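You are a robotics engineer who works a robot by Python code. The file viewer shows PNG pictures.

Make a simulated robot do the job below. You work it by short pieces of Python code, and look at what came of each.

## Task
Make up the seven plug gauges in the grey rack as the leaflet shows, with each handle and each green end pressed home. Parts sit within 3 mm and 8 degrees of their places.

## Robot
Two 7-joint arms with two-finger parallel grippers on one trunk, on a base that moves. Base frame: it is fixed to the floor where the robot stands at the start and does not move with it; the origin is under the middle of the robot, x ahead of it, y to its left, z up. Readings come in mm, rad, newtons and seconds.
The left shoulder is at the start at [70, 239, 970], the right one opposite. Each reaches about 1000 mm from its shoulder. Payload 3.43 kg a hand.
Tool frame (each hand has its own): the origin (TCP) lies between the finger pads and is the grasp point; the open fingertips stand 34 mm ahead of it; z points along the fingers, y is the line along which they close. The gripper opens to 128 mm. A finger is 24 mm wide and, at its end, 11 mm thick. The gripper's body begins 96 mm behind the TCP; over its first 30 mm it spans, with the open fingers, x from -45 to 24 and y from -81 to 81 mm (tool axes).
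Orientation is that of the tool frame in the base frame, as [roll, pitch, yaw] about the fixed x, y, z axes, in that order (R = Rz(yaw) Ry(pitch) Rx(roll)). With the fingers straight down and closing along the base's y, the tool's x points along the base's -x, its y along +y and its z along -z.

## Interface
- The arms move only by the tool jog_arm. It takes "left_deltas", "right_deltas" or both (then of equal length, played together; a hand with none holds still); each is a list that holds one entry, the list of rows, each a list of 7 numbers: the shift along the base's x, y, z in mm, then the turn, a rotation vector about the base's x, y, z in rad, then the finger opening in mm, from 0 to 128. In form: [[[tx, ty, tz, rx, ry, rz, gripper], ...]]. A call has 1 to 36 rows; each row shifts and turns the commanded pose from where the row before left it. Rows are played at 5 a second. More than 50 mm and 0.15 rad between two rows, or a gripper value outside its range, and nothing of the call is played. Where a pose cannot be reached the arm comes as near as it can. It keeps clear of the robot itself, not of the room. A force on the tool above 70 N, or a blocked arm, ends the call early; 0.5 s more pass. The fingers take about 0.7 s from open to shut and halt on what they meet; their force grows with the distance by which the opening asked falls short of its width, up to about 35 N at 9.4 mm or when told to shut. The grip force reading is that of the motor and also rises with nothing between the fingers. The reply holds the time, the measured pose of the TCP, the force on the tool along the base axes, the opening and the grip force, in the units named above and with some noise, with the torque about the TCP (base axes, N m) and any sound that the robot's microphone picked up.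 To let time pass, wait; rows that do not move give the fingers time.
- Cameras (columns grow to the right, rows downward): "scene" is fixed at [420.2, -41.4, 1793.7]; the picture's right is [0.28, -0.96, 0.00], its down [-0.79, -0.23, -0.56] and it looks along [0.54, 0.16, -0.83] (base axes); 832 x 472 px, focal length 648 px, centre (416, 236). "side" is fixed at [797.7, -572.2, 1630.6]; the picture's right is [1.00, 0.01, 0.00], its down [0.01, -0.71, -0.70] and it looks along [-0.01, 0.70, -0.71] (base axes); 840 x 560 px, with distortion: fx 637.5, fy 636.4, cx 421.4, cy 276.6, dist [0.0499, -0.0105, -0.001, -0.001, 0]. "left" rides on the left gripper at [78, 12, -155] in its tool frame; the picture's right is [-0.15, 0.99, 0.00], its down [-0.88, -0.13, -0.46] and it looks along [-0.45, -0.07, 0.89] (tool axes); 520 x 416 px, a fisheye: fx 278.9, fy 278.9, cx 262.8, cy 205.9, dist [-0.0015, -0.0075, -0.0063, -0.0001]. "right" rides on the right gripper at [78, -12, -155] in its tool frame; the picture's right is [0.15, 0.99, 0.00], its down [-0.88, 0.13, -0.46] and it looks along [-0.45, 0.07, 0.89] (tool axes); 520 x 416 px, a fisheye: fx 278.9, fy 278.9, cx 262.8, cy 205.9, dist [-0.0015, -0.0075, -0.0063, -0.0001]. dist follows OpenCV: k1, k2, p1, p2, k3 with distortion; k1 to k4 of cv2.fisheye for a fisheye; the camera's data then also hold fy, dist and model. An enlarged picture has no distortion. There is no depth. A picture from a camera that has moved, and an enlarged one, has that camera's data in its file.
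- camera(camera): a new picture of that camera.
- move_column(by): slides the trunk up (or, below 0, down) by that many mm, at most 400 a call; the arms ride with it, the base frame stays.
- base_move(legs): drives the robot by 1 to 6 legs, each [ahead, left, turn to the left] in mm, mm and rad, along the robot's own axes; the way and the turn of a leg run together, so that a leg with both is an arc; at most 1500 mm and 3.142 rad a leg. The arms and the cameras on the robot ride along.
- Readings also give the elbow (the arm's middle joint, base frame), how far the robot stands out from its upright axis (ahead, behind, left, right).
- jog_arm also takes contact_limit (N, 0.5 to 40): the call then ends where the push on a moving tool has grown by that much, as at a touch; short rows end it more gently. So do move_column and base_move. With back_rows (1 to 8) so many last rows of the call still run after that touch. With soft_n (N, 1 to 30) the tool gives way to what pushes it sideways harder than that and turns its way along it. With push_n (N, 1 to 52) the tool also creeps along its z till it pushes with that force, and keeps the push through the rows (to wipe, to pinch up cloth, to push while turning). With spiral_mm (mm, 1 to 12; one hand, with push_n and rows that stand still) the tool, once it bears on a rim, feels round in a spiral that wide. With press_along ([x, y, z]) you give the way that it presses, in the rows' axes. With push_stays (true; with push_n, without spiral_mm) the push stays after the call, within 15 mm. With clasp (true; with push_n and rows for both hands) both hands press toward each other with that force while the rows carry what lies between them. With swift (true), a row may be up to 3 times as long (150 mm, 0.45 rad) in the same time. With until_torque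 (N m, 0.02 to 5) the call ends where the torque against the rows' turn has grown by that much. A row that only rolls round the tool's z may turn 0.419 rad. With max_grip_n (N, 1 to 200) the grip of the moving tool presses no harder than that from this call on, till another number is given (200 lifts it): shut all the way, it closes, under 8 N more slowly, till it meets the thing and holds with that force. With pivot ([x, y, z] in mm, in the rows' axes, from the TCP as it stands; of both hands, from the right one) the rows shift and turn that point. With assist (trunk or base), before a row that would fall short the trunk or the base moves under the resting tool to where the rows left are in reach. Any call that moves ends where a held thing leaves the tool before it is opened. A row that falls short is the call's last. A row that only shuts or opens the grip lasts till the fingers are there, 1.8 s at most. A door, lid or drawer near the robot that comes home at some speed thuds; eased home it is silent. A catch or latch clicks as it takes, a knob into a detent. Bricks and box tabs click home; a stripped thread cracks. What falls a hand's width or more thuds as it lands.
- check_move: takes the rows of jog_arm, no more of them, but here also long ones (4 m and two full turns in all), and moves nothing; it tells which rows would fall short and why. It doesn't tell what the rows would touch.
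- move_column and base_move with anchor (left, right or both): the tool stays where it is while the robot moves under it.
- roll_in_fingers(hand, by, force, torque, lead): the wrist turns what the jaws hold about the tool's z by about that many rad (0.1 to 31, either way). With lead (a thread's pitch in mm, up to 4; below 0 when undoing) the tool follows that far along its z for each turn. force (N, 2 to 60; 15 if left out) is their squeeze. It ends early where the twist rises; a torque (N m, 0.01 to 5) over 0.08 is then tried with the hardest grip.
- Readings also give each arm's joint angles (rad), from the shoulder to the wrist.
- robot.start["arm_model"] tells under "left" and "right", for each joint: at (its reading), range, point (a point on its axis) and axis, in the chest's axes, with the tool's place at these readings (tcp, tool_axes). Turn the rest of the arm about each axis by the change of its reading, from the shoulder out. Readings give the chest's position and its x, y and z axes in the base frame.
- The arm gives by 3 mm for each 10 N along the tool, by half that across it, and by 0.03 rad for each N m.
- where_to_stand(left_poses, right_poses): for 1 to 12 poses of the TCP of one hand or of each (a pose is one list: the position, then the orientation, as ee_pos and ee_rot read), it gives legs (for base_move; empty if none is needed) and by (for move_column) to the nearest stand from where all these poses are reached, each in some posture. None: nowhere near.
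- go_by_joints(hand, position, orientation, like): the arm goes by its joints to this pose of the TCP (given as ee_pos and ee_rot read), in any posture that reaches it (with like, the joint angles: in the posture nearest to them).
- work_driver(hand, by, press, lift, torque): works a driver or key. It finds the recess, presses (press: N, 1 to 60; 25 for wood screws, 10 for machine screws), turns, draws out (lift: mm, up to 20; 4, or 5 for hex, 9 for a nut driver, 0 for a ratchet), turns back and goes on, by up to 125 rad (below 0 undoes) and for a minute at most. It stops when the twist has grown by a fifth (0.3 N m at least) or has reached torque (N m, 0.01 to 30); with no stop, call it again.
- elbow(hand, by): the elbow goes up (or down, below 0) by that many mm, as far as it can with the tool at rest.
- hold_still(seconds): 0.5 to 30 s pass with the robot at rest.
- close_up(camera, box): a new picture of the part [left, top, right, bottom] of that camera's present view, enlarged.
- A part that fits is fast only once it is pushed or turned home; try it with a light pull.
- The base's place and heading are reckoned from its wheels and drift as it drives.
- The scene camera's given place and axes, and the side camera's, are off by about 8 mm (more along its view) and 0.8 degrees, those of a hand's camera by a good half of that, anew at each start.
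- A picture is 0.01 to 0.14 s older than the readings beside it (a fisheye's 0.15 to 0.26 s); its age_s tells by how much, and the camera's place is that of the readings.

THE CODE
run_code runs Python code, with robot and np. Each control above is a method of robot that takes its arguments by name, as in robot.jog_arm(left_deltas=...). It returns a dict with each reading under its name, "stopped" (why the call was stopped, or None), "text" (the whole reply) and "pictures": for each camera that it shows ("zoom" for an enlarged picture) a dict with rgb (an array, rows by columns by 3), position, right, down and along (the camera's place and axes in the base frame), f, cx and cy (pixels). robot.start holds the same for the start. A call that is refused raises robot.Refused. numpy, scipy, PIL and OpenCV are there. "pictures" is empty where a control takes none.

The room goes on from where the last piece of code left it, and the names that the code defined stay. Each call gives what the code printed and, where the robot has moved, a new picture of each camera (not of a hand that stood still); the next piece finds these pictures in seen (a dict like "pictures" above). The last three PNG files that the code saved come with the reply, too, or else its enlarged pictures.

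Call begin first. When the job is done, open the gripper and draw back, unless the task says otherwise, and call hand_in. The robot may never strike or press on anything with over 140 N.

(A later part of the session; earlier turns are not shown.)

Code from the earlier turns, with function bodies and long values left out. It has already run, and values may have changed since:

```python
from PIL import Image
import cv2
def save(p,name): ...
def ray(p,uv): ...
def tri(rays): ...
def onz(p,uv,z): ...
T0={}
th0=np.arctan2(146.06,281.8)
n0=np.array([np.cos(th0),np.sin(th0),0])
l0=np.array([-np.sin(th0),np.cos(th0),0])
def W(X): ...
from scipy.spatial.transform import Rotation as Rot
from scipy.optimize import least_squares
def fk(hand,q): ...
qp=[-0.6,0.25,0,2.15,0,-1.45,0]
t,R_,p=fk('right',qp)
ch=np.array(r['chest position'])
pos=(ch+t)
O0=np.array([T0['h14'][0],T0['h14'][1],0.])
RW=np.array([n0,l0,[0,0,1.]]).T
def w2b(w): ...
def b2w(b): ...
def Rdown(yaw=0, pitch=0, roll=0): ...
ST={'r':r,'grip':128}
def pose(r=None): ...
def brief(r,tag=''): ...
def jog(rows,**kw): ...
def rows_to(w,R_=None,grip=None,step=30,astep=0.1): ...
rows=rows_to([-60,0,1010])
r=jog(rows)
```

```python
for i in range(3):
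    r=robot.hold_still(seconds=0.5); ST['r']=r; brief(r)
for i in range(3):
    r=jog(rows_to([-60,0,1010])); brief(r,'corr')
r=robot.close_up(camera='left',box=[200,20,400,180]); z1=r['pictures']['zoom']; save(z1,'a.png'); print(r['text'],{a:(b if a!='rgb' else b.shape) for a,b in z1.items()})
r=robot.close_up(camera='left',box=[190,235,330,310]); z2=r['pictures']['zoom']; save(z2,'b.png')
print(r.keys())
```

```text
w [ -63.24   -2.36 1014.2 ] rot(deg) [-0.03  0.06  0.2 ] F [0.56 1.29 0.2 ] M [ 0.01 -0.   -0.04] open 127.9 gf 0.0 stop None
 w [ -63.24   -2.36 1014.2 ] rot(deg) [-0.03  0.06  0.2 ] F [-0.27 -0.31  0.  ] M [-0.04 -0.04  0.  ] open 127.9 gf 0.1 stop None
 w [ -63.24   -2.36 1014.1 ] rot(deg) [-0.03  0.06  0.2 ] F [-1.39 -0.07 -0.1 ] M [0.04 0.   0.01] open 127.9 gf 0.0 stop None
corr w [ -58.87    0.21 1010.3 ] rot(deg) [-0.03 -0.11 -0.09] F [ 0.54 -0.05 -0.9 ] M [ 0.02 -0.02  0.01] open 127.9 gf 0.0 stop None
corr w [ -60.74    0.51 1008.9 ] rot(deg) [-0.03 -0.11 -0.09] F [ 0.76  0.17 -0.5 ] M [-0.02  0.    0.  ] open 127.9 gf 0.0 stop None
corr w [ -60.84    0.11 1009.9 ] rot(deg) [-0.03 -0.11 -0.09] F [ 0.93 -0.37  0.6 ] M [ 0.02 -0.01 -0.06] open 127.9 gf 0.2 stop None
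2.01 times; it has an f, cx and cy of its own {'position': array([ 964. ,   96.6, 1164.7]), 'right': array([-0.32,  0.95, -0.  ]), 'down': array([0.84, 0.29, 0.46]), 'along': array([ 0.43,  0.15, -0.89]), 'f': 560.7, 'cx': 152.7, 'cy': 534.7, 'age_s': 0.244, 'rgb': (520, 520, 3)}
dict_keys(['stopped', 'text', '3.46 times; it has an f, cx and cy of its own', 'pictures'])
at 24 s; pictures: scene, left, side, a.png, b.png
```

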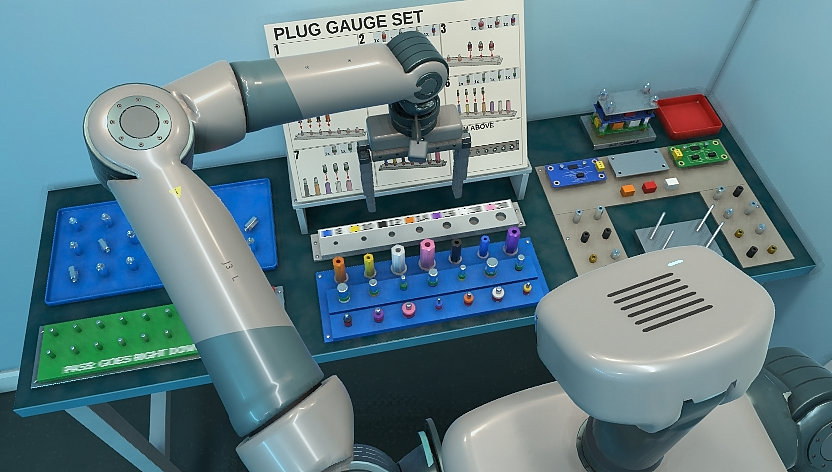

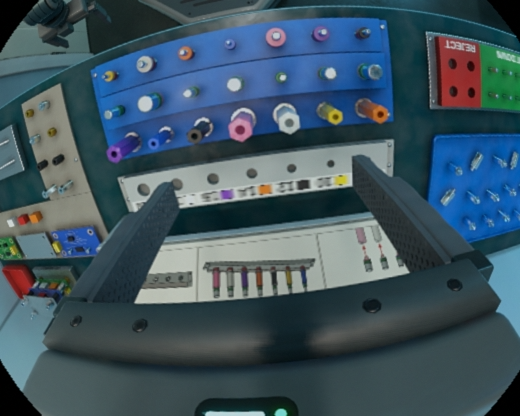

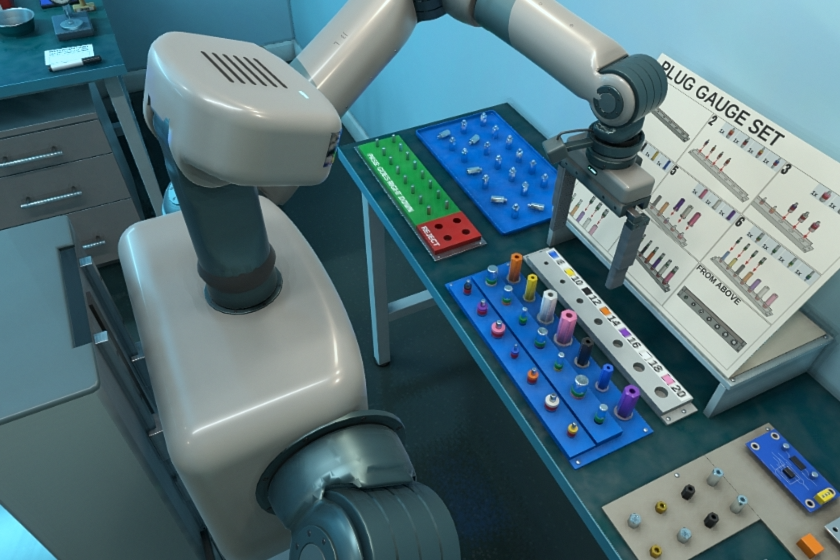

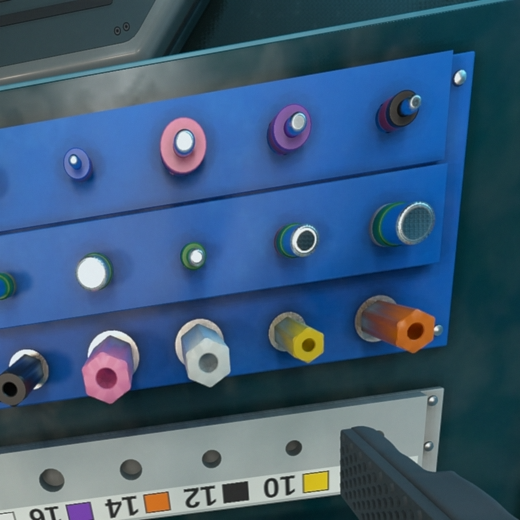

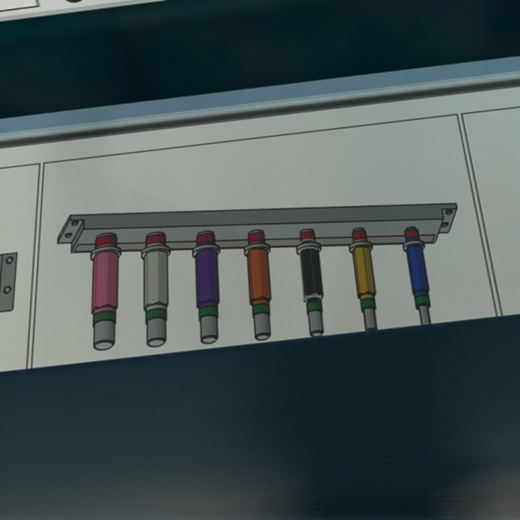

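```python
def goto(w,R_=None,grip=None,tol=0.6,it=3,step=30,quiet=True,**kw):
    r=jog(rows_to(w,R_,grip,step=step),**kw)
    for i in range(it):
        if r['stopped']: break
        if np.linalg.norm(b2w(pose()[0])-np.array(w))<tol: break
        r=jog(rows_to(w,R_,grip),**kw)
    if not quiet or r['stopped']: brief(r,'goto')
    return r
def proj(p,X):
    d=np.array(X,float)-np.array(p['position']); 
    c=np.array([d@np.array(p['right']),d@np.array(p['down']),d@np.array(p['along'])])
    f=p['f']; fy=p.get('fy',f) or f
    K=np.array([[f,0,p['cx']],[0,fy,p['cy']],[0,0,1.]]); dd=p.get('dist')
    if dd is not None and np.any(np.array(dd)!=0):
        if 'fish' in str(p.get('model')):
            return cv2.fisheye.projectPoints(c.reshape(1,1,3),np.zeros(3),np.zeros(3),K,np.array(dd,float))[0].ravel()
        return cv2.projectPoints(c.reshape(1,1,3),np.zeros(3),np.zeros(3),K,np.array(dd,float))[0].ravel()
    return np.array([f*c[0]/c[2]+p['cx'],fy*c[1]/c[2]+p['cy']])
def zoomat(cam,uv,hw,hh=None):
    hh=hh or hw
    Wd,Hd={'left':(520,416),'right':(520,416),'scene':(832,472),'side':(840,560)}[cam]
    u=float(np.clip(uv[0],hw,Wd-hw)); v=float(np.clip(uv[1],hh,Hd-hh))
    return robot.close_up(camera=cam,box=[u-hw,v-hh,u+hw,v+hh])['pictures']['zoom']
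r=goto([10,-140,990],quiet=False)
p=robot.camera(camera='left')['pictures']['left']
uv=proj(p,w2b([78,-142,910])); print(uv)
z=zoomat('left',uv,80); save(z,'a.png')
z=zoomat('left',uv+[-35,0],40); Image.fromarray(z['rgb']).resize((1040,1040),Image.LANCZOS).save('b.png'); print(z['f'])
```

```text
goto w [   9.72 -139.75  989.9 ] rot(deg) [0.32 0.46 0.25] F [ 0.41  0.35 -0.3 ] M [0.   0.01 0.  ] open 127.9 gf 0.1 stop None
[270.15 229.82]
1749.5
at 26 s; pictures: scene, left, side, a.png, b.png
```

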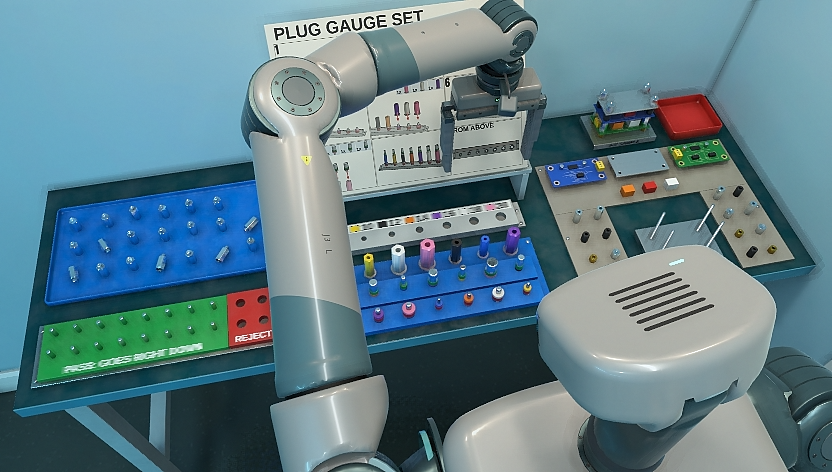

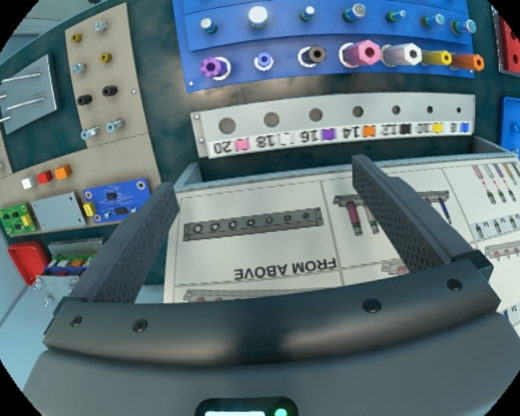

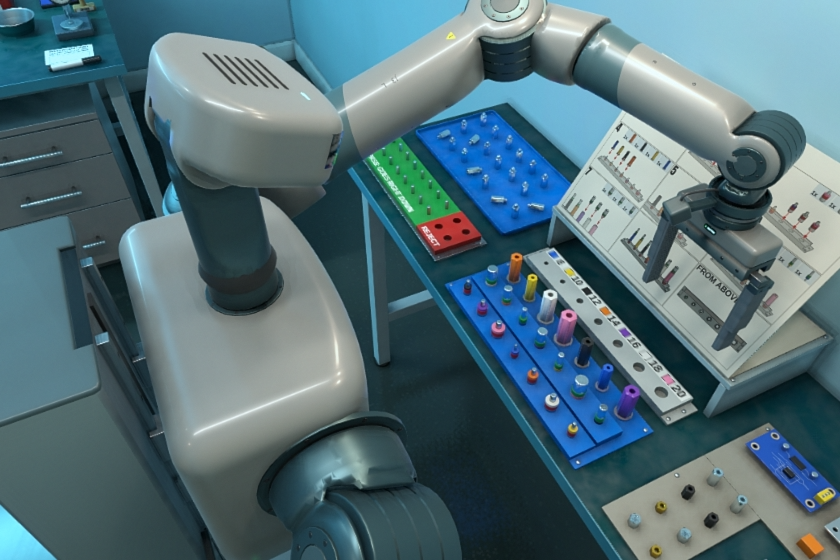

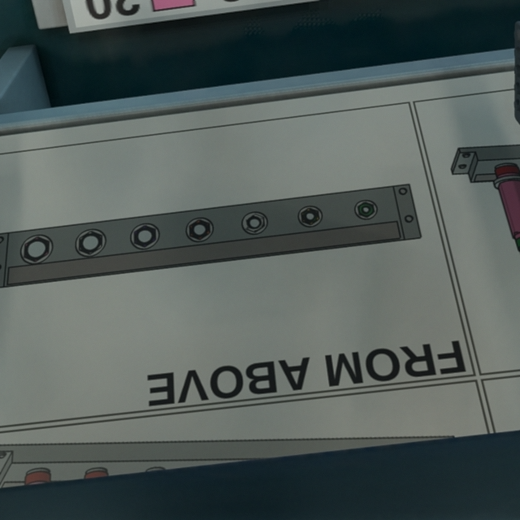

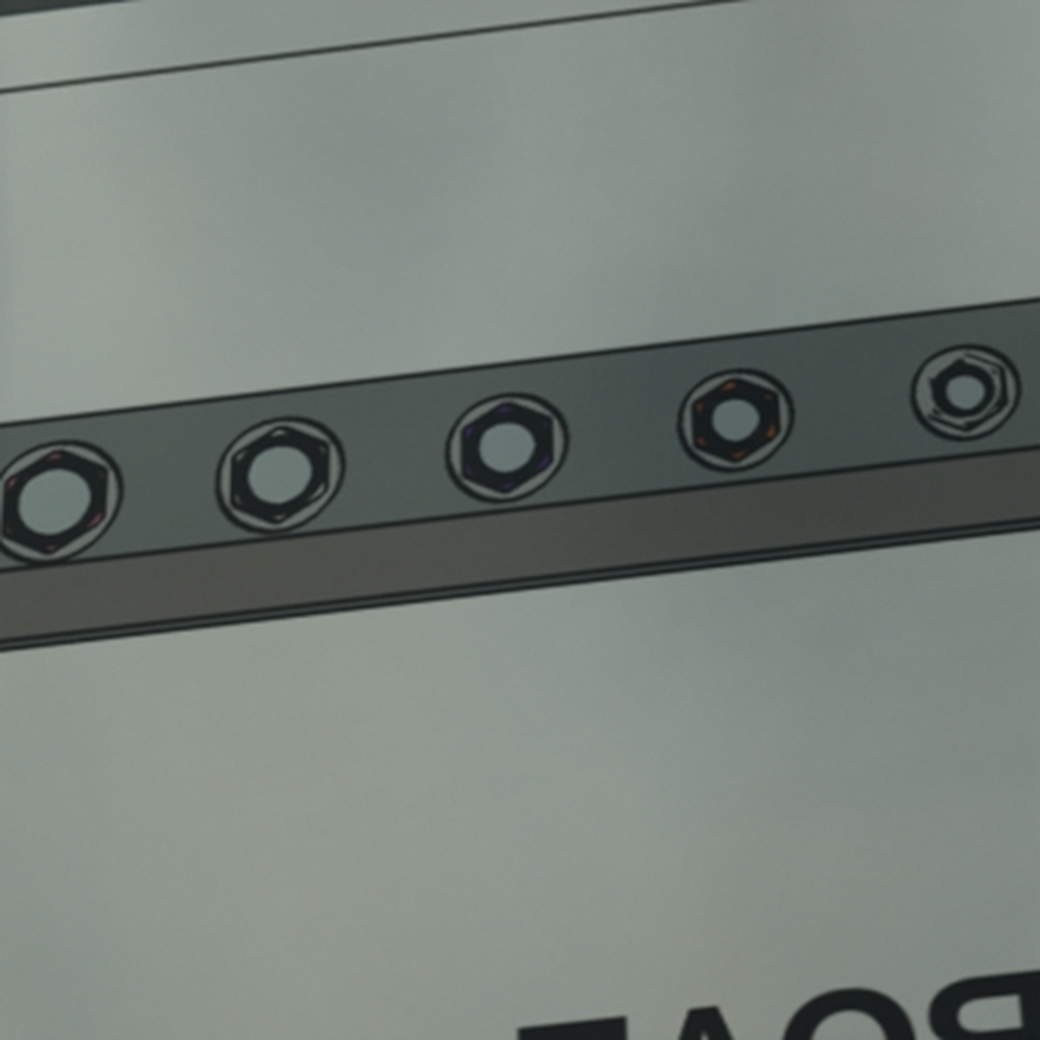

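```python
np.set_printoptions(precision=5)
print(p['right'],p['down'],p['along'],p['position'],p['dist'])
pp,Rr=pose(); 
def camR(p): return np.array([p['right'],p['down'],p['along']],float).T
print(Rr.T@(p['position']-pp)); print(Rr.T@camR(p))
np.set_printoptions(precision=2)
from scipy.ndimage import map_coordinates, gaussian_filter, gaussian_filter1d
def orth(M):
    U,_,Vt=np.linalg.svd(M); return U@Vt
# camera correction: (shift in camera axes, rotvec in camera axes, f scale)
CAL={'left':np.zeros(7),'scene':np.zeros(7),'side':np.zeros(7)}
def camW(p,cam='left',cal=None):
    c=CAL[cam] if cal is None else cal
    Rc=RW.T@orth(camR(p)); o=b2w(p['position'])
    return o+Rc@c[:3], Rc@Rot.from_rotvec(c[3:6]).as_matrix(), p['f']*(1+c[6])
def projW(p,Xw,cam='left',cal=None):   # pinhole (zoom) pictures; gives array indices
    o,Rc,f=camW(p,cam,cal); c=(np.atleast_2d(Xw)-o)@Rc
    return np.stack([f*c[:,0]/c[:,2]+p['cx']-0.5,f*c[:,1]/c[:,2]+p['cy']-0.5],1)
def rayW(p,uv,cam='left',cal=None):
    o,Rc,f=camW(p,cam,cal); d=Rc@np.array([(uv[0]+.5-p['cx'])/f,(uv[1]+.5-p['cy'])/f,1]); return o,d/np.linalg.norm(d)
def onzW(p,uv,z,cam='left'):
    o,d=rayW(p,uv,cam); return o+d*(z-o[2])/d[2]
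def rawuv(p,Xw,cam='left'):
    o,Rc,f=camW(p,cam); q=dict(p); q['position']=w2b(o); Rb=RW@Rc; q['right'],q['down'],q['along']=Rb.T
    return proj(q,w2b(Xw))
def sample(p,Xw,cam='left'):
    uv=projW(p,Xw.reshape(-1,3),cam); im=np.asarray(p['rgb'],float)
    return np.stack([map_coordinates(im[:,:,k],[uv[:,1],uv[:,0]],order=1,mode='constant') for k in range(3)],1).reshape(Xw.shape)
def rect(p,c,half=20,res=0.125,cam='left'):
    # seen from above: far side up, left on the left
    a=np.arange(half,-half,-res)-res/2
    N,L=np.meshgrid(a,a,indexing='ij')
    return sample(p,np.stack([c[0]+N,c[1]+L,np.full_like(N,c[2])],-1),cam).astype(np.uint8)
def zoomW(Xw,cam='left',hw=43,raw=None):
    raw=raw or robot.camera(camera=cam)['pictures'][cam]
    return zoomat(cam,rawuv(raw,Xw,cam),hw)
def montage(ims,name,cols=4,labels=None):
    h=max(i.shape[0] for i in ims); w=max(i.shape[1] for i in ims); rws=(len(ims)+cols-1)//cols
    M=np.zeros((rws*h,min(cols,len(ims))*w,3),np.uint8)
    for k,i in enumerate(ims):
        i=np.ascontiguousarray(i).copy()
        if labels: cv2.putText(i,str(labels[k]),(3,14),0,0.45,(255,255,0),1)
        M[k//cols*h:k//cols*h+i.shape[0],k%cols*w:k%cols*w+i.shape[1]]=i
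    Image.fromarray(M).save(name)
def cross(im,c=(255,0,0)):
    im=np.ascontiguousarray(im).copy(); h,w=im.shape[:2]
    cv2.drawMarker(im,(w//2,h//2),c,cv2.MARKER_CROSS,12,1); return im
COL=['blue','yel','black','orange','purple','white','pink']; SZ=dict(zip(COL,[8,10,12,14,16,18,20]))
PT={k:W(T0[k]) for k in T0}
for c in COL: PT['h'+c]=PT.pop('h%d'%SZ[c])
r=goto([-40,0,930],quiet=False)
raw=robot.camera(camera='left')['pictures']['left']
ims=[];lb=[]
for k in ['hblack','horange','hpurple','Hwhite','Hpink','Hblack','Gpurple','Gblue']:
    z=zoomW(PT[k],raw=raw); ims.append(cross(rect(z,PT[k],20,0.16))); lb.append(k)
montage(ims,'a.png',4,lb)
```

```text
[-0.3314  0.9435  0.0057] [0.8441 0.2937 0.4486] [ 0.4217  0.1535 -0.8937] [1093.7    2.9 1145.6] [-0.0015 -0.0075 -0.0063 -0.0001]
[  77.49981   10.67643 -155.02769]
[[-0.14425 -0.88038 -0.45191]
 [ 0.98957 -0.12902 -0.06471]
 [-0.00132 -0.45639  0.88977]]
goto w [-40.11   1.19 930.4 ] rot(deg) [0.03 0.   0.02] F [-0.76  0.06 -0.2 ] M [0.01 0.   0.  ] open 127.9 gf 0.0 stop None
at 29 s; pictures: scene, left, side, a.png
```

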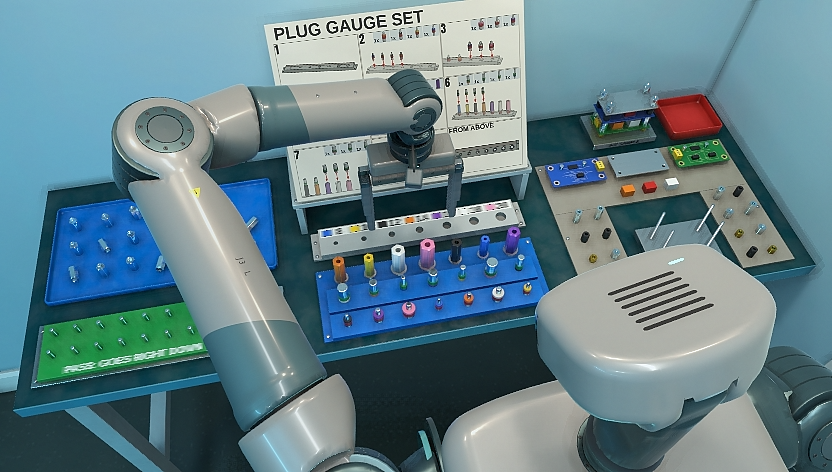

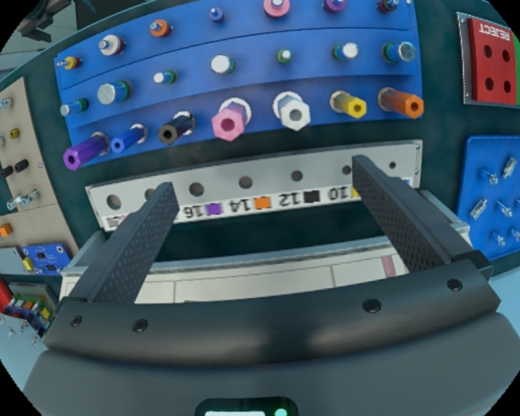

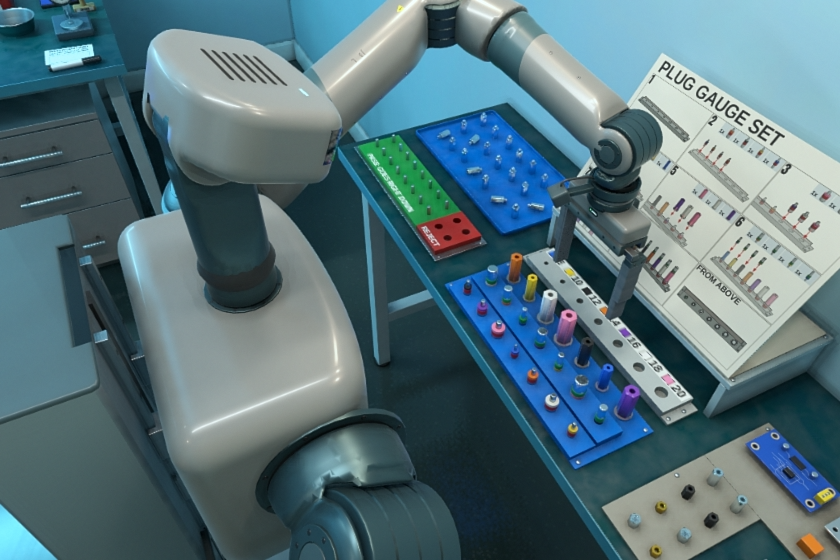

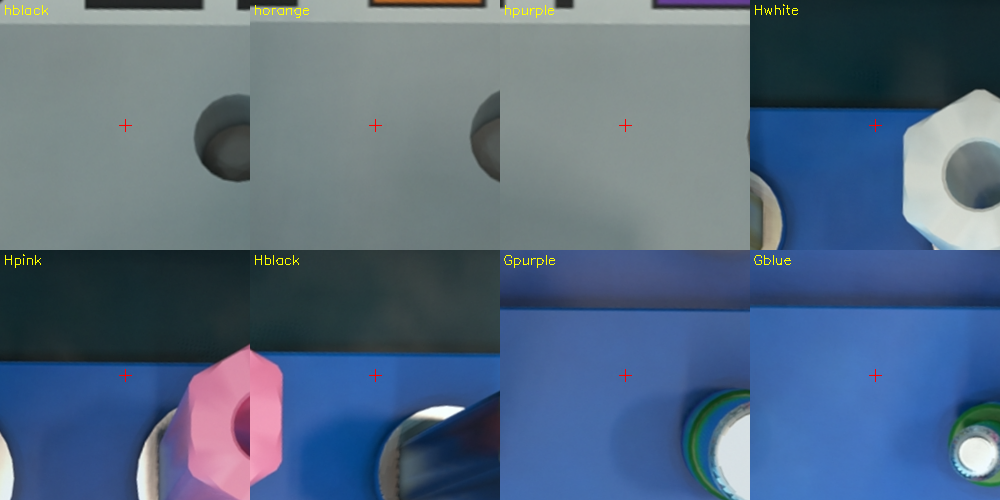

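```python
def fitcirc(p,c,rad,cam='left',band=2.0,sign=None,arc=None,chan=None,it=3,n=72):
    # fit a horizontal circle near c (work frame) to edges in the picture
    c=np.array(c,float); a=np.linspace(0,2*np.pi,n,endpoint=False)
    if arc is not None: a=np.radians(np.linspace(arc[0],arc[1],n))
    U=np.stack([np.cos(a),np.sin(a),0*a],1)
    for k in range(it):
        rs=np.arange(max(0.3,rad-band),rad+band,0.04)
        I=sample(p,c+U[:,None,:]*rs[None,:,None],cam)
        G=gaussian_filter1d(I,3,axis=1,order=1,mode='nearest')
        g=np.linalg.norm(G,axis=2) if sign is None else sign*(G@np.array(chan if chan is not None else [1,1,1.]))
        j=g.argmax(1); rr=rs[j]; pts=c[:2]+U[:,:2]*rr[:,None]
        s=least_squares(lambda x:np.linalg.norm(pts-x[:2],axis=1)-x[2],[c[0],c[1],rad],loss='cauchy',f_scale=0.1)
        c[:2]=s.x[:2]; rad=s.x[2]; band=max(0.6,band*0.5)
    res=np.abs(s.fun)
    return c,rad,float(np.mean(res<0.2))
def findhole(p,c,rad,cam='left',half=14):
    im=rect(p,c,half+rad,0.25,cam).astype(np.float32).mean(2); k=int((rad+2)/0.25)
    y,x=np.mgrid[-k:k+1,-k:k+1]*0.25; t=(np.hypot(x,y)>rad).astype(np.float32)
    m=cv2.matchTemplate(im,t,cv2.TM_CCOEFF_NORMED); j=np.unravel_index(m.argmax(),m.shape)
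    return np.array([c[0]+half+rad-(j[0]+k+.5)*0.25,c[1]+half+rad-(j[1]+k+.5)*0.25,c[2]]),float(m.max())
for k in PT: PT[k]=PT[k]+np.array([-9,-21,22])
VIEWS=[]
def view_holes(names):
    raw=robot.camera(camera='left')['pictures']['left']; out=[]
    rr=robot.hold_still(seconds=0.5); ST['r']=rr
    v={'pose':pose(rr),'raw':raw,'obs':{},'r':rr}
    for k in names:
        uv=rawuv(raw,PT[k])
        if not(30<uv[0]<490 and 20<uv[1]<280): continue
        z=zoomat('left',uv,43); rad=SZ[k[1:]]/2+0.4
        c,s=findhole(z,PT[k],rad); c,rd,q=fitcirc(z,c,rad,sign=1)
        if q>0.7 and s>0.6 and abs(rd-rad)<1: v['obs'][k]=(z,projW(z,c)[0],rd)
        out.append('%s %s r%.2f q%.2f s%.2f'%(k,c[:2],rd,q,s))
    pp,Rr=v['pose']; print('cam in tool',Rr.T@(raw['position']-pp),np.degrees(Rot.from_matrix(Rr.T@orth(camR(raw))).as_rotvec()))
    VIEWS.append(v); return out
HN=['h'+c for c in COL]
print(*view_holes(HN),sep='\n')
for w in ([20,-20,1000],[-60,90,940],[-60,-120,940]):
    goto(w,it=1); print(w,*view_holes(HN),sep='\n')
for k in HN:
    rs=[rayW(*v['obs'][k][:2]) for v in VIEWS if k in v['obs']]
    if len(rs)>1:
        X,e=tri(rs); print(k,X,np.array(e))
```

```text
cam in tool [  76.93   12.34 -154.45] [-19.8  -23.15  96.4 ]
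hblue [-10.58 140.09] r4.32 q1.00 s0.96
hyel [-10.84  86.85] r5.37 q1.00 s0.79
hblack [-10.86  33.43] r6.40 q0.97 s0.95
horange [-11.4  -20.23] r7.42 q1.00 s0.94
hpurple [-11.41 -74.18] r8.48 q0.93 s0.94
hwhite [ -11.01 -129.24] r9.57 q0.69 s0.45
hpink [ -11.63 -182.92] r10.61 q1.00 s0.91
cam in tool [  77.93   11.01 -155.09] [-19.95 -23.27  96.44]
[20, -20, 1000]
hblue [-11.82 139.43] r4.33 q1.00 s0.97
hyel [-12.29  86.19] r5.36 q1.00 s0.97
hblack [-12.65  32.9 ] r6.40 q0.99 s0.96
horange [-13.09 -20.6 ] r7.43 q1.00 s0.93
hpurple [-13.55 -74.42] r8.46 q0.93 s0.91
hwhite [ -13.76 -128.94] r9.55 q1.00 s0.90
hpink [ -14.25 -182.56] r10.57 q1.00 s0.89
cam in tool [  78.8    12.4  -155.81] [-20.08 -23.06  96.58]
[-60, 90, 940]
hblue [-10.15 138.59] r4.34 q1.00 s0.96
hyel [-10.5  85.2] r5.38 q1.00 s0.97
hblack [-10.62  31.32] r6.41 q1.00 s0.96
horange [ -9.91 -20.21] r7.39 q0.43 s0.43
hpurple [-11.43 -76.44] r8.44 q0.62 s0.49
hwhite [ -11.   -132.05] r9.58 q1.00 s0.94
hpink [ -12.02 -185.39] r10.56 q1.00 s0.94
cam in tool [  77.16   11.66 -154.91] [-20.03 -23.1   96.58]
[-60, -120, 940]
hblue [ -9.42 143.97] r4.31 q1.00 s0.96
hyel [-9.91 90.56] r5.35 q1.00 s0.96
hblack [-9.89 37.6 ] r6.42 q0.69 s0.70
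horange [-20.51 -19.69] r7.19 q0.38 s0.41
hpurple [-10.65 -69.91] r8.51 q0.93 s0.93
hwhite [ -10.23 -123.99] r9.62 q1.00 s0.89
hpink [ -11.27 -178.24] r10.61 q1.00 s0.89
hblue [-12.81 137.39 821.98] [0.34 0.68 0.48 0.66]
hyel [-13.26  85.2  822.  ] [0.18 0.79 0.48 0.6 ]
hblack [-13.2   32.67 819.91] [0.37 0.46 0.09]
horange [-13.64 -19.98 820.09] [0.44 0.44]
hpurple [-14.98 -71.63 823.56] [0.56 0.9  0.36]
hwhite [ -15.2  -124.1   822.24] [1.09 0.65 0.7 ]
hpink [ -15.46 -176.64  821.83] [0.4  1.13 0.63 0.63]
at 38 s; pictures: scene, left, side, 088_zoom.png, 089_zoom.png, 090_zoom.png
```

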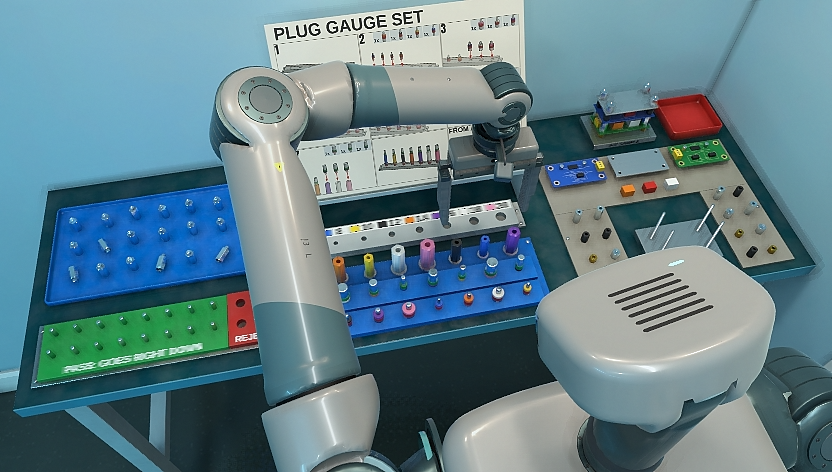

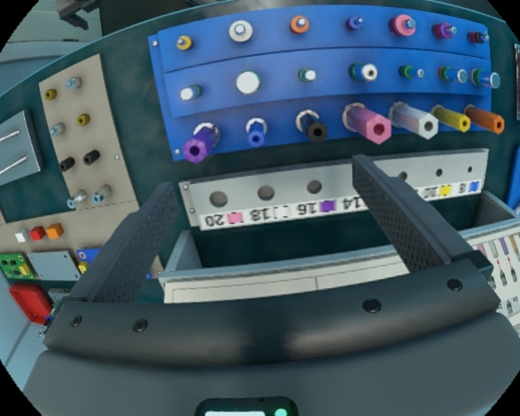

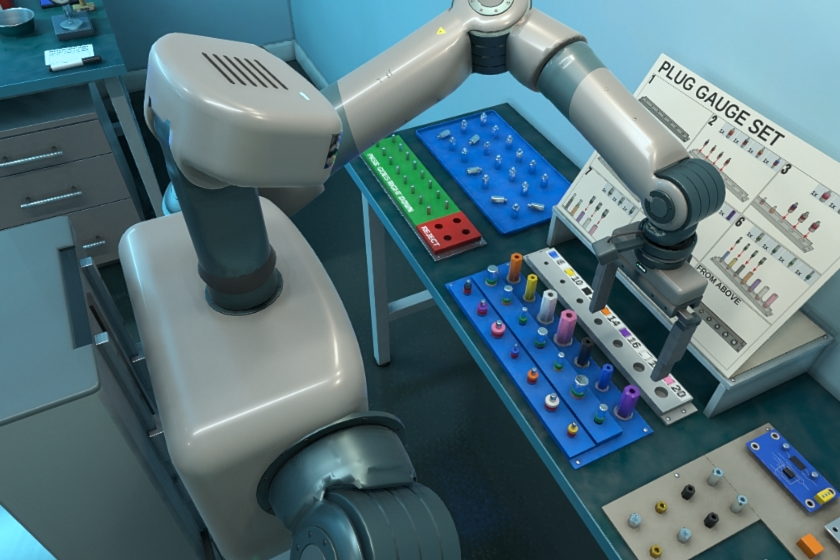

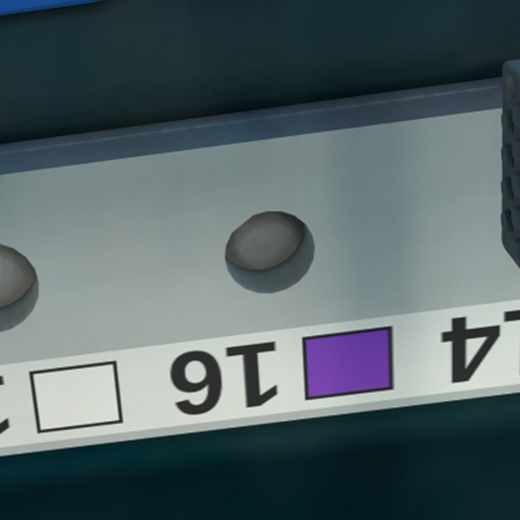

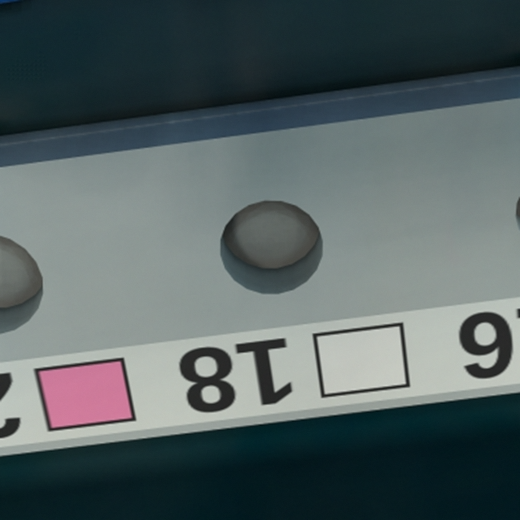

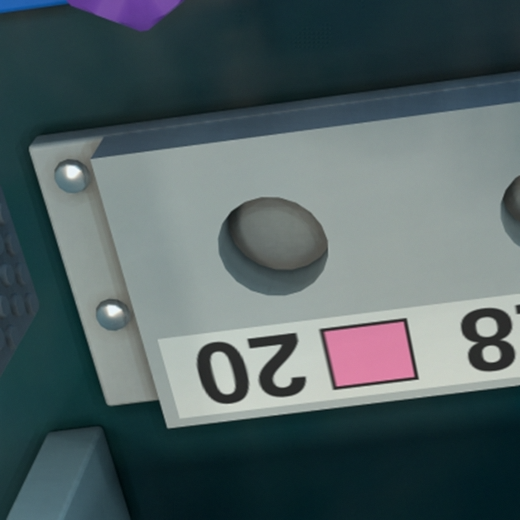

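```python
for i,c in enumerate(COL): PT['h'+c]=np.array([-12.8-0.45*i,137.4-52.35*i,821.8])
for k in PT:
    if k[0]!='h': PT[k]=PT[k]+np.array([-4,0,8])
for w,ang in (([-50,-20,960],(0.7,0,0)),([-50,-20,960],(0.35,0.2,0.2)),([-50,0,960],(-0.7,0,0)),([-50,0,960],(-0.35,0.2,-0.25)),([-50,0,970],(0,-0.25,0)),([-100,0,960],(0,-0.15,0.15)),([-15,60,925],(0,0,0)),([-15,-100,925],(0,0,0))):
    goto(w,Rdown(*ang),it=0); o=view_holes(HN); print(w,ang,len(VIEWS[-1]['obs']))
Image.new('RGB',(8,8)).save('a.png')
NOMP=np.array([78,12,-155.]); 
NOMR=Rot.from_matrix([v['pose'][1].T@orth(camR(v['raw'])) for v in VIEWS]).mean().as_matrix()
def ba(use_ee=False,fitf=True):
    def res(x):
        out=[]
        cal=np.r_[x[:6],x[6]*1e-3]; cal[3:6]*=1e-3
        for v in VIEWS:
            for k,(z,uv,rd) in v['obs'].items():
                i=HN.index(k); X=x[7+3*i:10+3*i]
                q=z
                if use_ee:
                    q=dict(z); pp,Rr=v['pose']; q['position']=pp+Rr@NOMP; q['right'],q['down'],q['along']=(Rr@NOMR).T
                o,d=rayW(q,uv,cal=cal); out+=list(np.cross(X-o,d))
        return np.r_[out,x[:3]*0.01,x[6]*(0.001 if fitf else 10)]
    x0=np.r_[np.zeros(7),np.concatenate([PT[k] for k in HN])]
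    s=least_squares(res,x0,loss='soft_l1',f_scale=0.3)
    print('rms',np.sqrt(np.mean(s.fun**2)*3),'cal',s.x[:7]); print(s.x[7:].reshape(-1,3))
    return s
s1=ba(False,False); s2=ba(True,False); s3=ba(False,True)
```

```text
cam in tool [  78.01   12.19 -153.11] [-19.83 -23.19  96.49]
[-50, -20, 960] (0.7, 0, 0) 7
cam in tool [  77.52   12.87 -155.3 ] [-19.92 -23.3   96.33]
[-50, -20, 960] (0.35, 0.2, 0.2) 6
cam in tool [  77.22   11.71 -154.26] [-19.96 -23.22  96.47]
[-50, 0, 960] (-0.7, 0, 0) 7
cam in tool [  77.81   11.95 -153.21] [-19.88 -23.27  96.51]
[-50, 0, 960] (-0.35, 0.2, -0.25) 6
cam in tool [  76.9    11.91 -154.64] [-20.   -23.24  96.29]
[-50, 0, 970] (0, -0.25, 0) 7
cam in tool [  77.43   12.77 -154.45] [-19.9  -23.41  96.38]
[-100, 0, 960] (0, -0.15, 0.15) 4
cam in tool [  77.36   12.65 -155.28] [-19.92 -23.34  96.52]
[-15, 60, 925] (0, 0, 0) 7
cam in tool [  77.8    12.81 -155.31] [-19.94 -23.04  96.38]
[-15, -100, 925] (0, 0, 0) 7
rms 0.6825488341588953 cal [-1.24 -1.98  9.76 -3.78  2.8   3.24 -0.  ]
[[  -9.1   136.03  814.25]
 [  -9.9    83.66  815.09]
 [ -10.26   31.8   814.35]
 [ -11.06  -20.28  815.06]
 [ -11.61  -72.22  815.  ]
 [ -12.01 -124.36  814.3 ]
 [ -12.35 -176.71  813.46]]
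rms 0.5828911647377465 cal [ 1.49 -0.89 10.4  -0.8  -2.6  -1.73  0.  ]
[[  -8.83  137.04  812.03]
 [  -9.42   84.74  812.81]
 [  -9.86   32.49  813.31]
 [ -10.43  -19.72  813.59]
 [ -11.05  -71.82  814.04]
 [ -11.25 -124.13  813.89]
 [ -11.75 -176.39  813.93]]
rms 0.631916423033209 cal [ -1.48  -3.01  19.74  -5.57   3.63   3.15 -34.25]
[[  -9.75  135.77  814.51]
 [ -10.31   83.76  814.69]
 [ -10.64   31.9   813.79]
 [ -11.26  -20.28  814.07]
 [ -11.94  -72.28  814.38]
 [ -12.46 -124.36  814.09]
 [ -12.97 -176.44  813.77]]
at 56 s; pictures: scene, left, side, a.png
```

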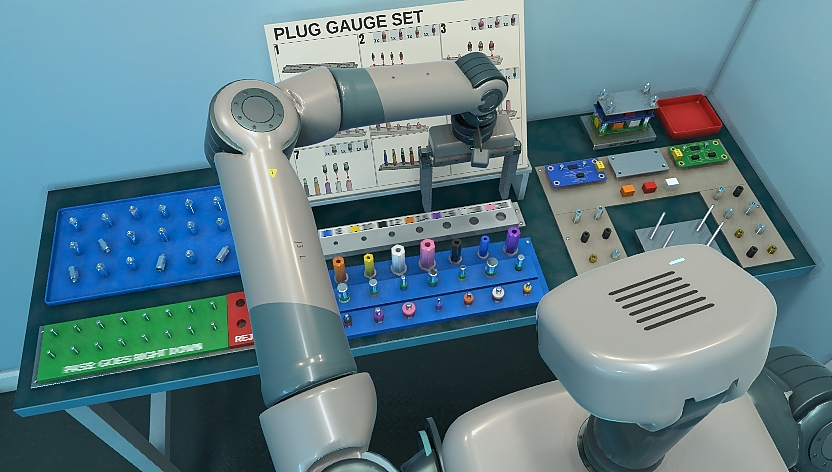

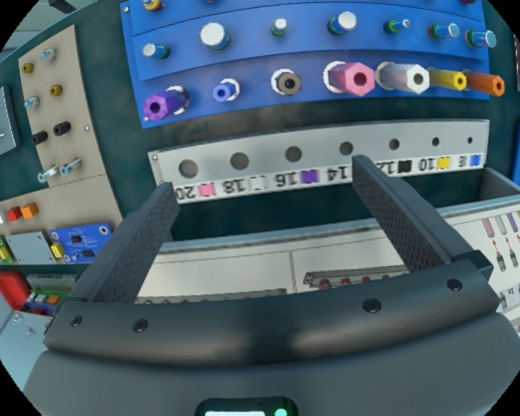

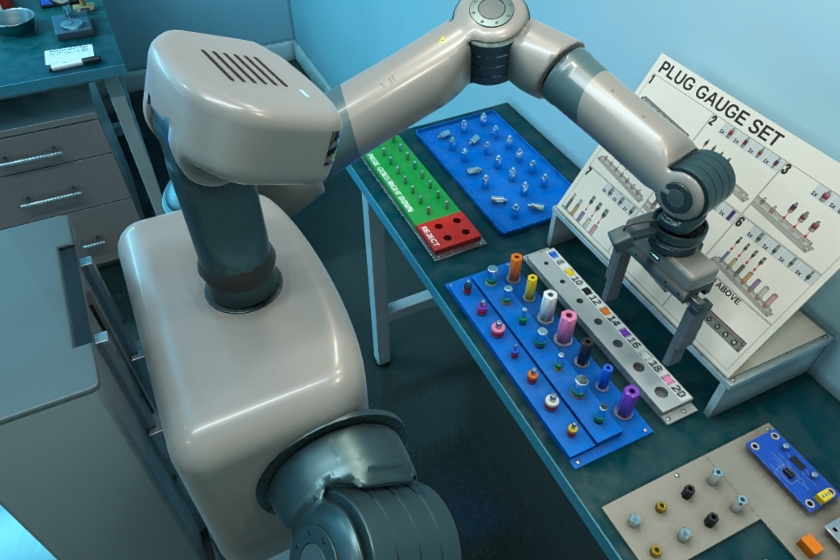

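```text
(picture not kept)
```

```python
CAL['left']=np.r_[(s1.x[:3]+s2.x[:3])/2,(s1.x[3:6]+s2.x[3:6])/2e3,0]
for i,k in enumerate(HN): PT[k]=np.array([-9.0-0.52*i,136.5-52.17*i,814])
r=goto([-10,-20,890],it=0); brief(r)
FZ={}
ims=[]
for g in (128,60,10):
    r=jog([[0,0,0,0,0,0,g]]*4); raw=robot.camera(camera='left')['pictures']['left']; pp,Rr=pose(r)
    for s in (1,-1):
        X=b2w(pp+Rr@np.array([12,s*g/2,34])); z=zoomW(X,raw=raw); FZ[g,s]=(z,r['left_opening'],pp,Rr)
        im=z['rgb'].copy()
        for x in (12,-12):
            uv=projW(z,b2w(pp+Rr@np.array([x,s*r['left_opening']/2,34])))[0]; cv2.circle(im,(int(round(uv[0])),int(round(uv[1]))),3,(255,0,0),1)
        ims.append(im); print(g,s,r['left_opening'],z['f'])
montage(ims,'a.png',2)
```

```text
w [ -9.83 -19.91 889.8 ] rot(deg) [-0.15 -0.06 -0.15] F [-0.23 -0.22  0.2 ] M [ 0.   -0.04  0.03] open 127.9 gf 0.0 stop None
128 1 127.9 1421.2
128 -1 127.9 1439.8
60 1 60.4 1586.4
60 -1 60.4 1579.6
10 1 9.1 1626.0
10 -1 9.1 1623.6
at 61 s; pictures: scene, left, side, a.png
```

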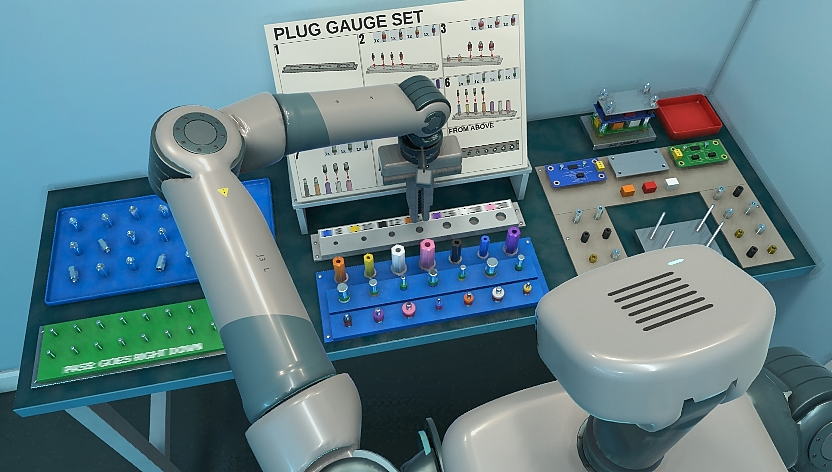

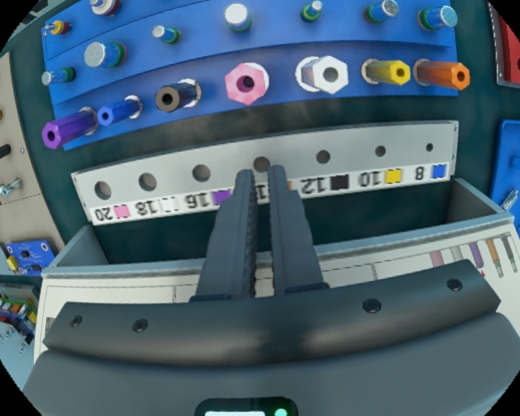

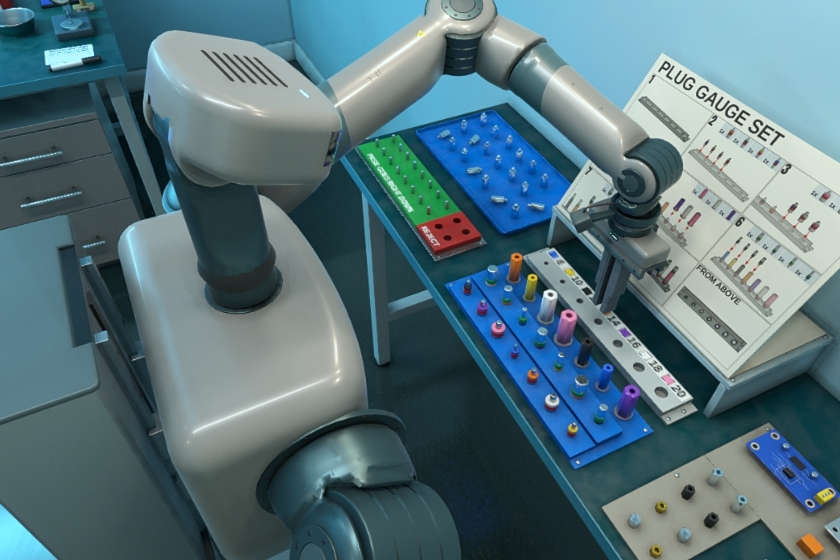

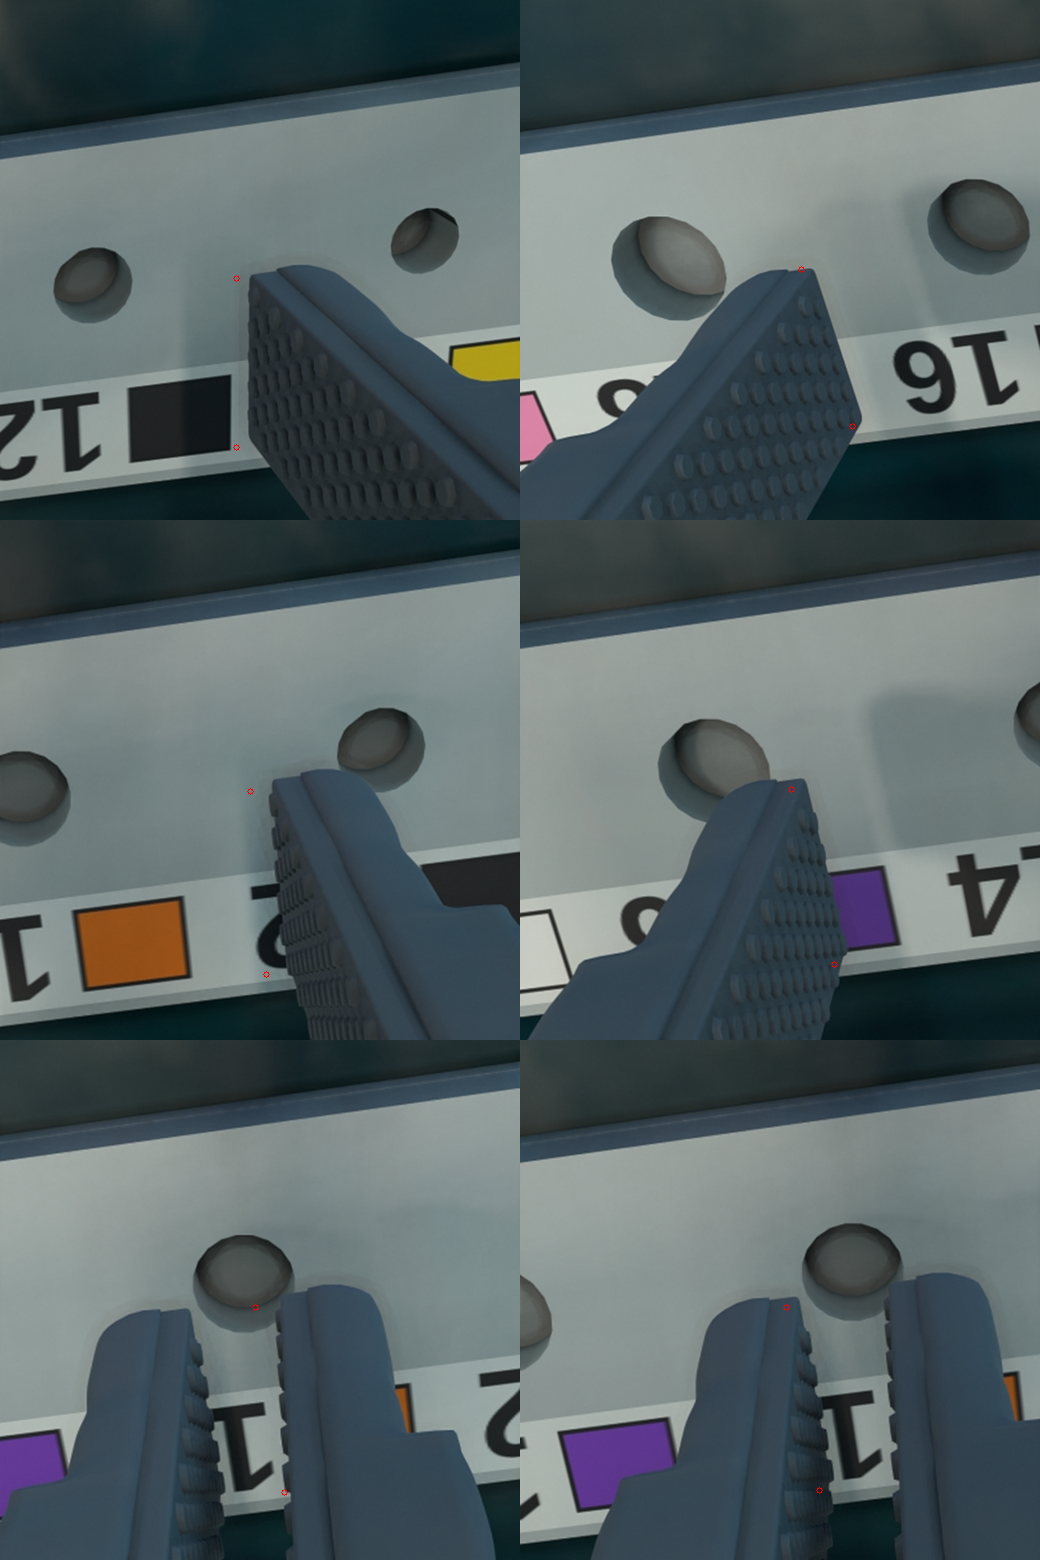

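```python
def nrm(z,uv): return np.array([(uv[0]+.5-z['cx'])/z['f'],(uv[1]+.5-z['cy'])/z['f']])
FOBS=[((128,1),1,1,(250,274)),((128,1),1,-1,(249,437)),((128,-1),-1,1,(295,269)),((128,-1),-1,-1,(342,420)),((60,1),1,1,(273,260)),((60,-1),-1,1,(286,259)),
((10,1),1,1,(281,254)),((10,1),-1,1,(190,269)),((10,-1),1,1,(371,242)),((10,-1),-1,1,(279,258))]
def toolW(pp,Rr): return b2w(pp),RW.T@Rr
def toolW_cam(p):
    Rt=orth(camR(p))@NOMR.T; return b2w(np.array(p['position'])-Rt@NOMP),RW.T@Rt
def rv(v): return Rot.from_rotvec(v).as_matrix()
def full(x,ret=False):
    cp=NOMP+x[:3]; cR=NOMR@rv(x[3:6]*1e-3); out=[x[:3]/np.array([4,4,6]),x[3:6]/10]
    po,hw,tz=x[6:9]; out.append([(po-0.8)/0.5,(hw-12)/0.4,(tz-34)/0.4])
    fo=[]
    for key,s,sx,uv in FOBS:
        z,g=FZ[key][:2]; c=(np.array([sx*hw,s*(g/2+po),tz])-cp)@cR
        fo.append((c[:2]/c[2]-nrm(z,uv))*200/0.25)
    out+=fo
    o=x[9:12]; yaw=x[12]*1e-3; pitch=x[13]; tilt=x[14]*1e-3
    H=np.array([o+(3-i)*pitch*np.array([-np.sin(yaw),np.cos(yaw),tilt]) for i in range(7)]); out.append([x[14]/2])
    E=[];C=[];I=[]
    for j,v in enumerate(VIEWS):
        d=x[15+6*j:21+6*j]; pe,Re=toolW(*v['pose']); pc,Rc=toolW_cam(v['raw'])
        pt=pe+d[:3]; Rt=rv(d[3:]*1e-3)@Re
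        e1=d; e2=np.r_[pt-pc,Rot.from_matrix(Rt@Rc.T).as_rotvec()*1e3]; E.append(e1);C.append(e2)
        out.append(e1/SE); out.append(e2/SC)
        for k,(z,uv,rd) in v['obs'].items():
            c=((H[HN.index(k)]-pt)@Rt-cp)@cR; e=(c[:2]/c[2]-nrm(z,uv))*c[2]; I.append(e); out.append(e/0.06)
    if ret: return cp,cR,H,np.array(E),np.array(C),np.array(I),np.array(fo)*0.25
    return np.concatenate(out)
SE=np.array([.5,.5,.5,2,2,2]);SC=SE.copy()
x0=np.r_[np.zeros(6),0.8,12,34,PT['horange'],0,52.2,0,np.zeros(6*len(VIEWS))]
s=least_squares(full,x0,loss='soft_l1'); cp,cR,H,E,C,I,fo=full(s.x,True)
print(s.x[:15],cp); print(H); print('ee err rms',np.sqrt((E**2).mean(0)),'cam err rms',np.sqrt((C**2).mean(0)),'img',np.sqrt((I**2).mean(0)),np.median(abs(I))); print(fo.T); print(E); print(C)
```

```text
[ -3.37  -1.11   7.72  -3.27   1.44   2.2    0.88  11.71  34.12 -10.25 -20.35 815.94 -10.82  52.11  -0.6 ] [  74.63   10.89 -147.28]
[[  -8.56  135.98  815.84]
 [  -9.12   83.87  815.88]
 [  -9.68   31.76  815.91]
 [ -10.25  -20.35  815.94]
 [ -10.81  -72.46  815.97]
 [ -11.38 -124.57  816.  ]
 [ -11.94 -176.68  816.03]]
ee err rms [0.54 0.26 0.66 1.09 0.72 0.71] cam err rms [0.26 0.49 0.58 0.87 0.73 1.05] img [0.03 0.04] 0.026157046951792114
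[[ 0.02  0.09 -0.03  0.32  0.02 -0.14  0.02 -0.05 -0.12 -0.05]
 [ 0.09  0.09 -0.04 -0.04 -0.05 -0.04  0.15 -0.07  0.22 -0.13]]
[[ 0.52  0.12  0.14 -0.6   0.7  -0.59]
 [-0.18 -0.37  0.03 -0.03  0.36 -0.41]
 [-0.25  0.02  1.12  1.38 -0.47 -1.02]
 [ 0.66 -0.22 -0.47  1.93  0.04 -0.9 ]
 [-0.21 -0.03 -1.35 -0.51  0.62  0.  ]
 [ 0.12  0.57  0.65 -0.37 -0.72  0.3 ]
 [ 0.49 -0.07 -0.4   0.62 -0.63  0.27]
 [-0.47  0.03 -0.61 -1.36  0.52 -0.15]
 [ 1.17 -0.1   0.37 -0.81 -1.22  0.76]
 [ 0.61  0.18 -0.66 -2.09 -0.4  -0.15]
 [ 0.62  0.29 -0.62 -0.29 -0.69  0.28]
 [-0.26  0.41 -0.    0.77  1.31  1.69]]
[[-0.21 -0.16  0.86  0.2  -1.56 -1.45]
 [-0.36  0.7  -0.13  0.41  1.1  -0.34]
 [ 0.56 -0.84  0.36 -2.23 -0.47  0.36]
 [-0.14 -0.18 -0.33 -0.8  -0.08  0.73]
 [ 0.    0.09  0.64  0.87 -0.12  0.77]
 [-0.32 -0.3   0.26  0.36  0.69 -1.38]
 [ 0.03  0.66  0.31  0.53 -0.24  0.56]
 [-0.06  0.65  1.05 -0.21  0.4   0.93]
 [-0.17 -0.17  0.3   0.11 -0.06 -1.67]
 [-0.25 -0.26 -0.46  0.55  1.24  0.16]
 [-0.16 -0.04 -0.99  0.91  0.32  1.93]
 [-0.23 -0.79 -0.16 -0.89 -0.33 -0.06]]
at 61 s; pictures: none, as the robot has not moved
```

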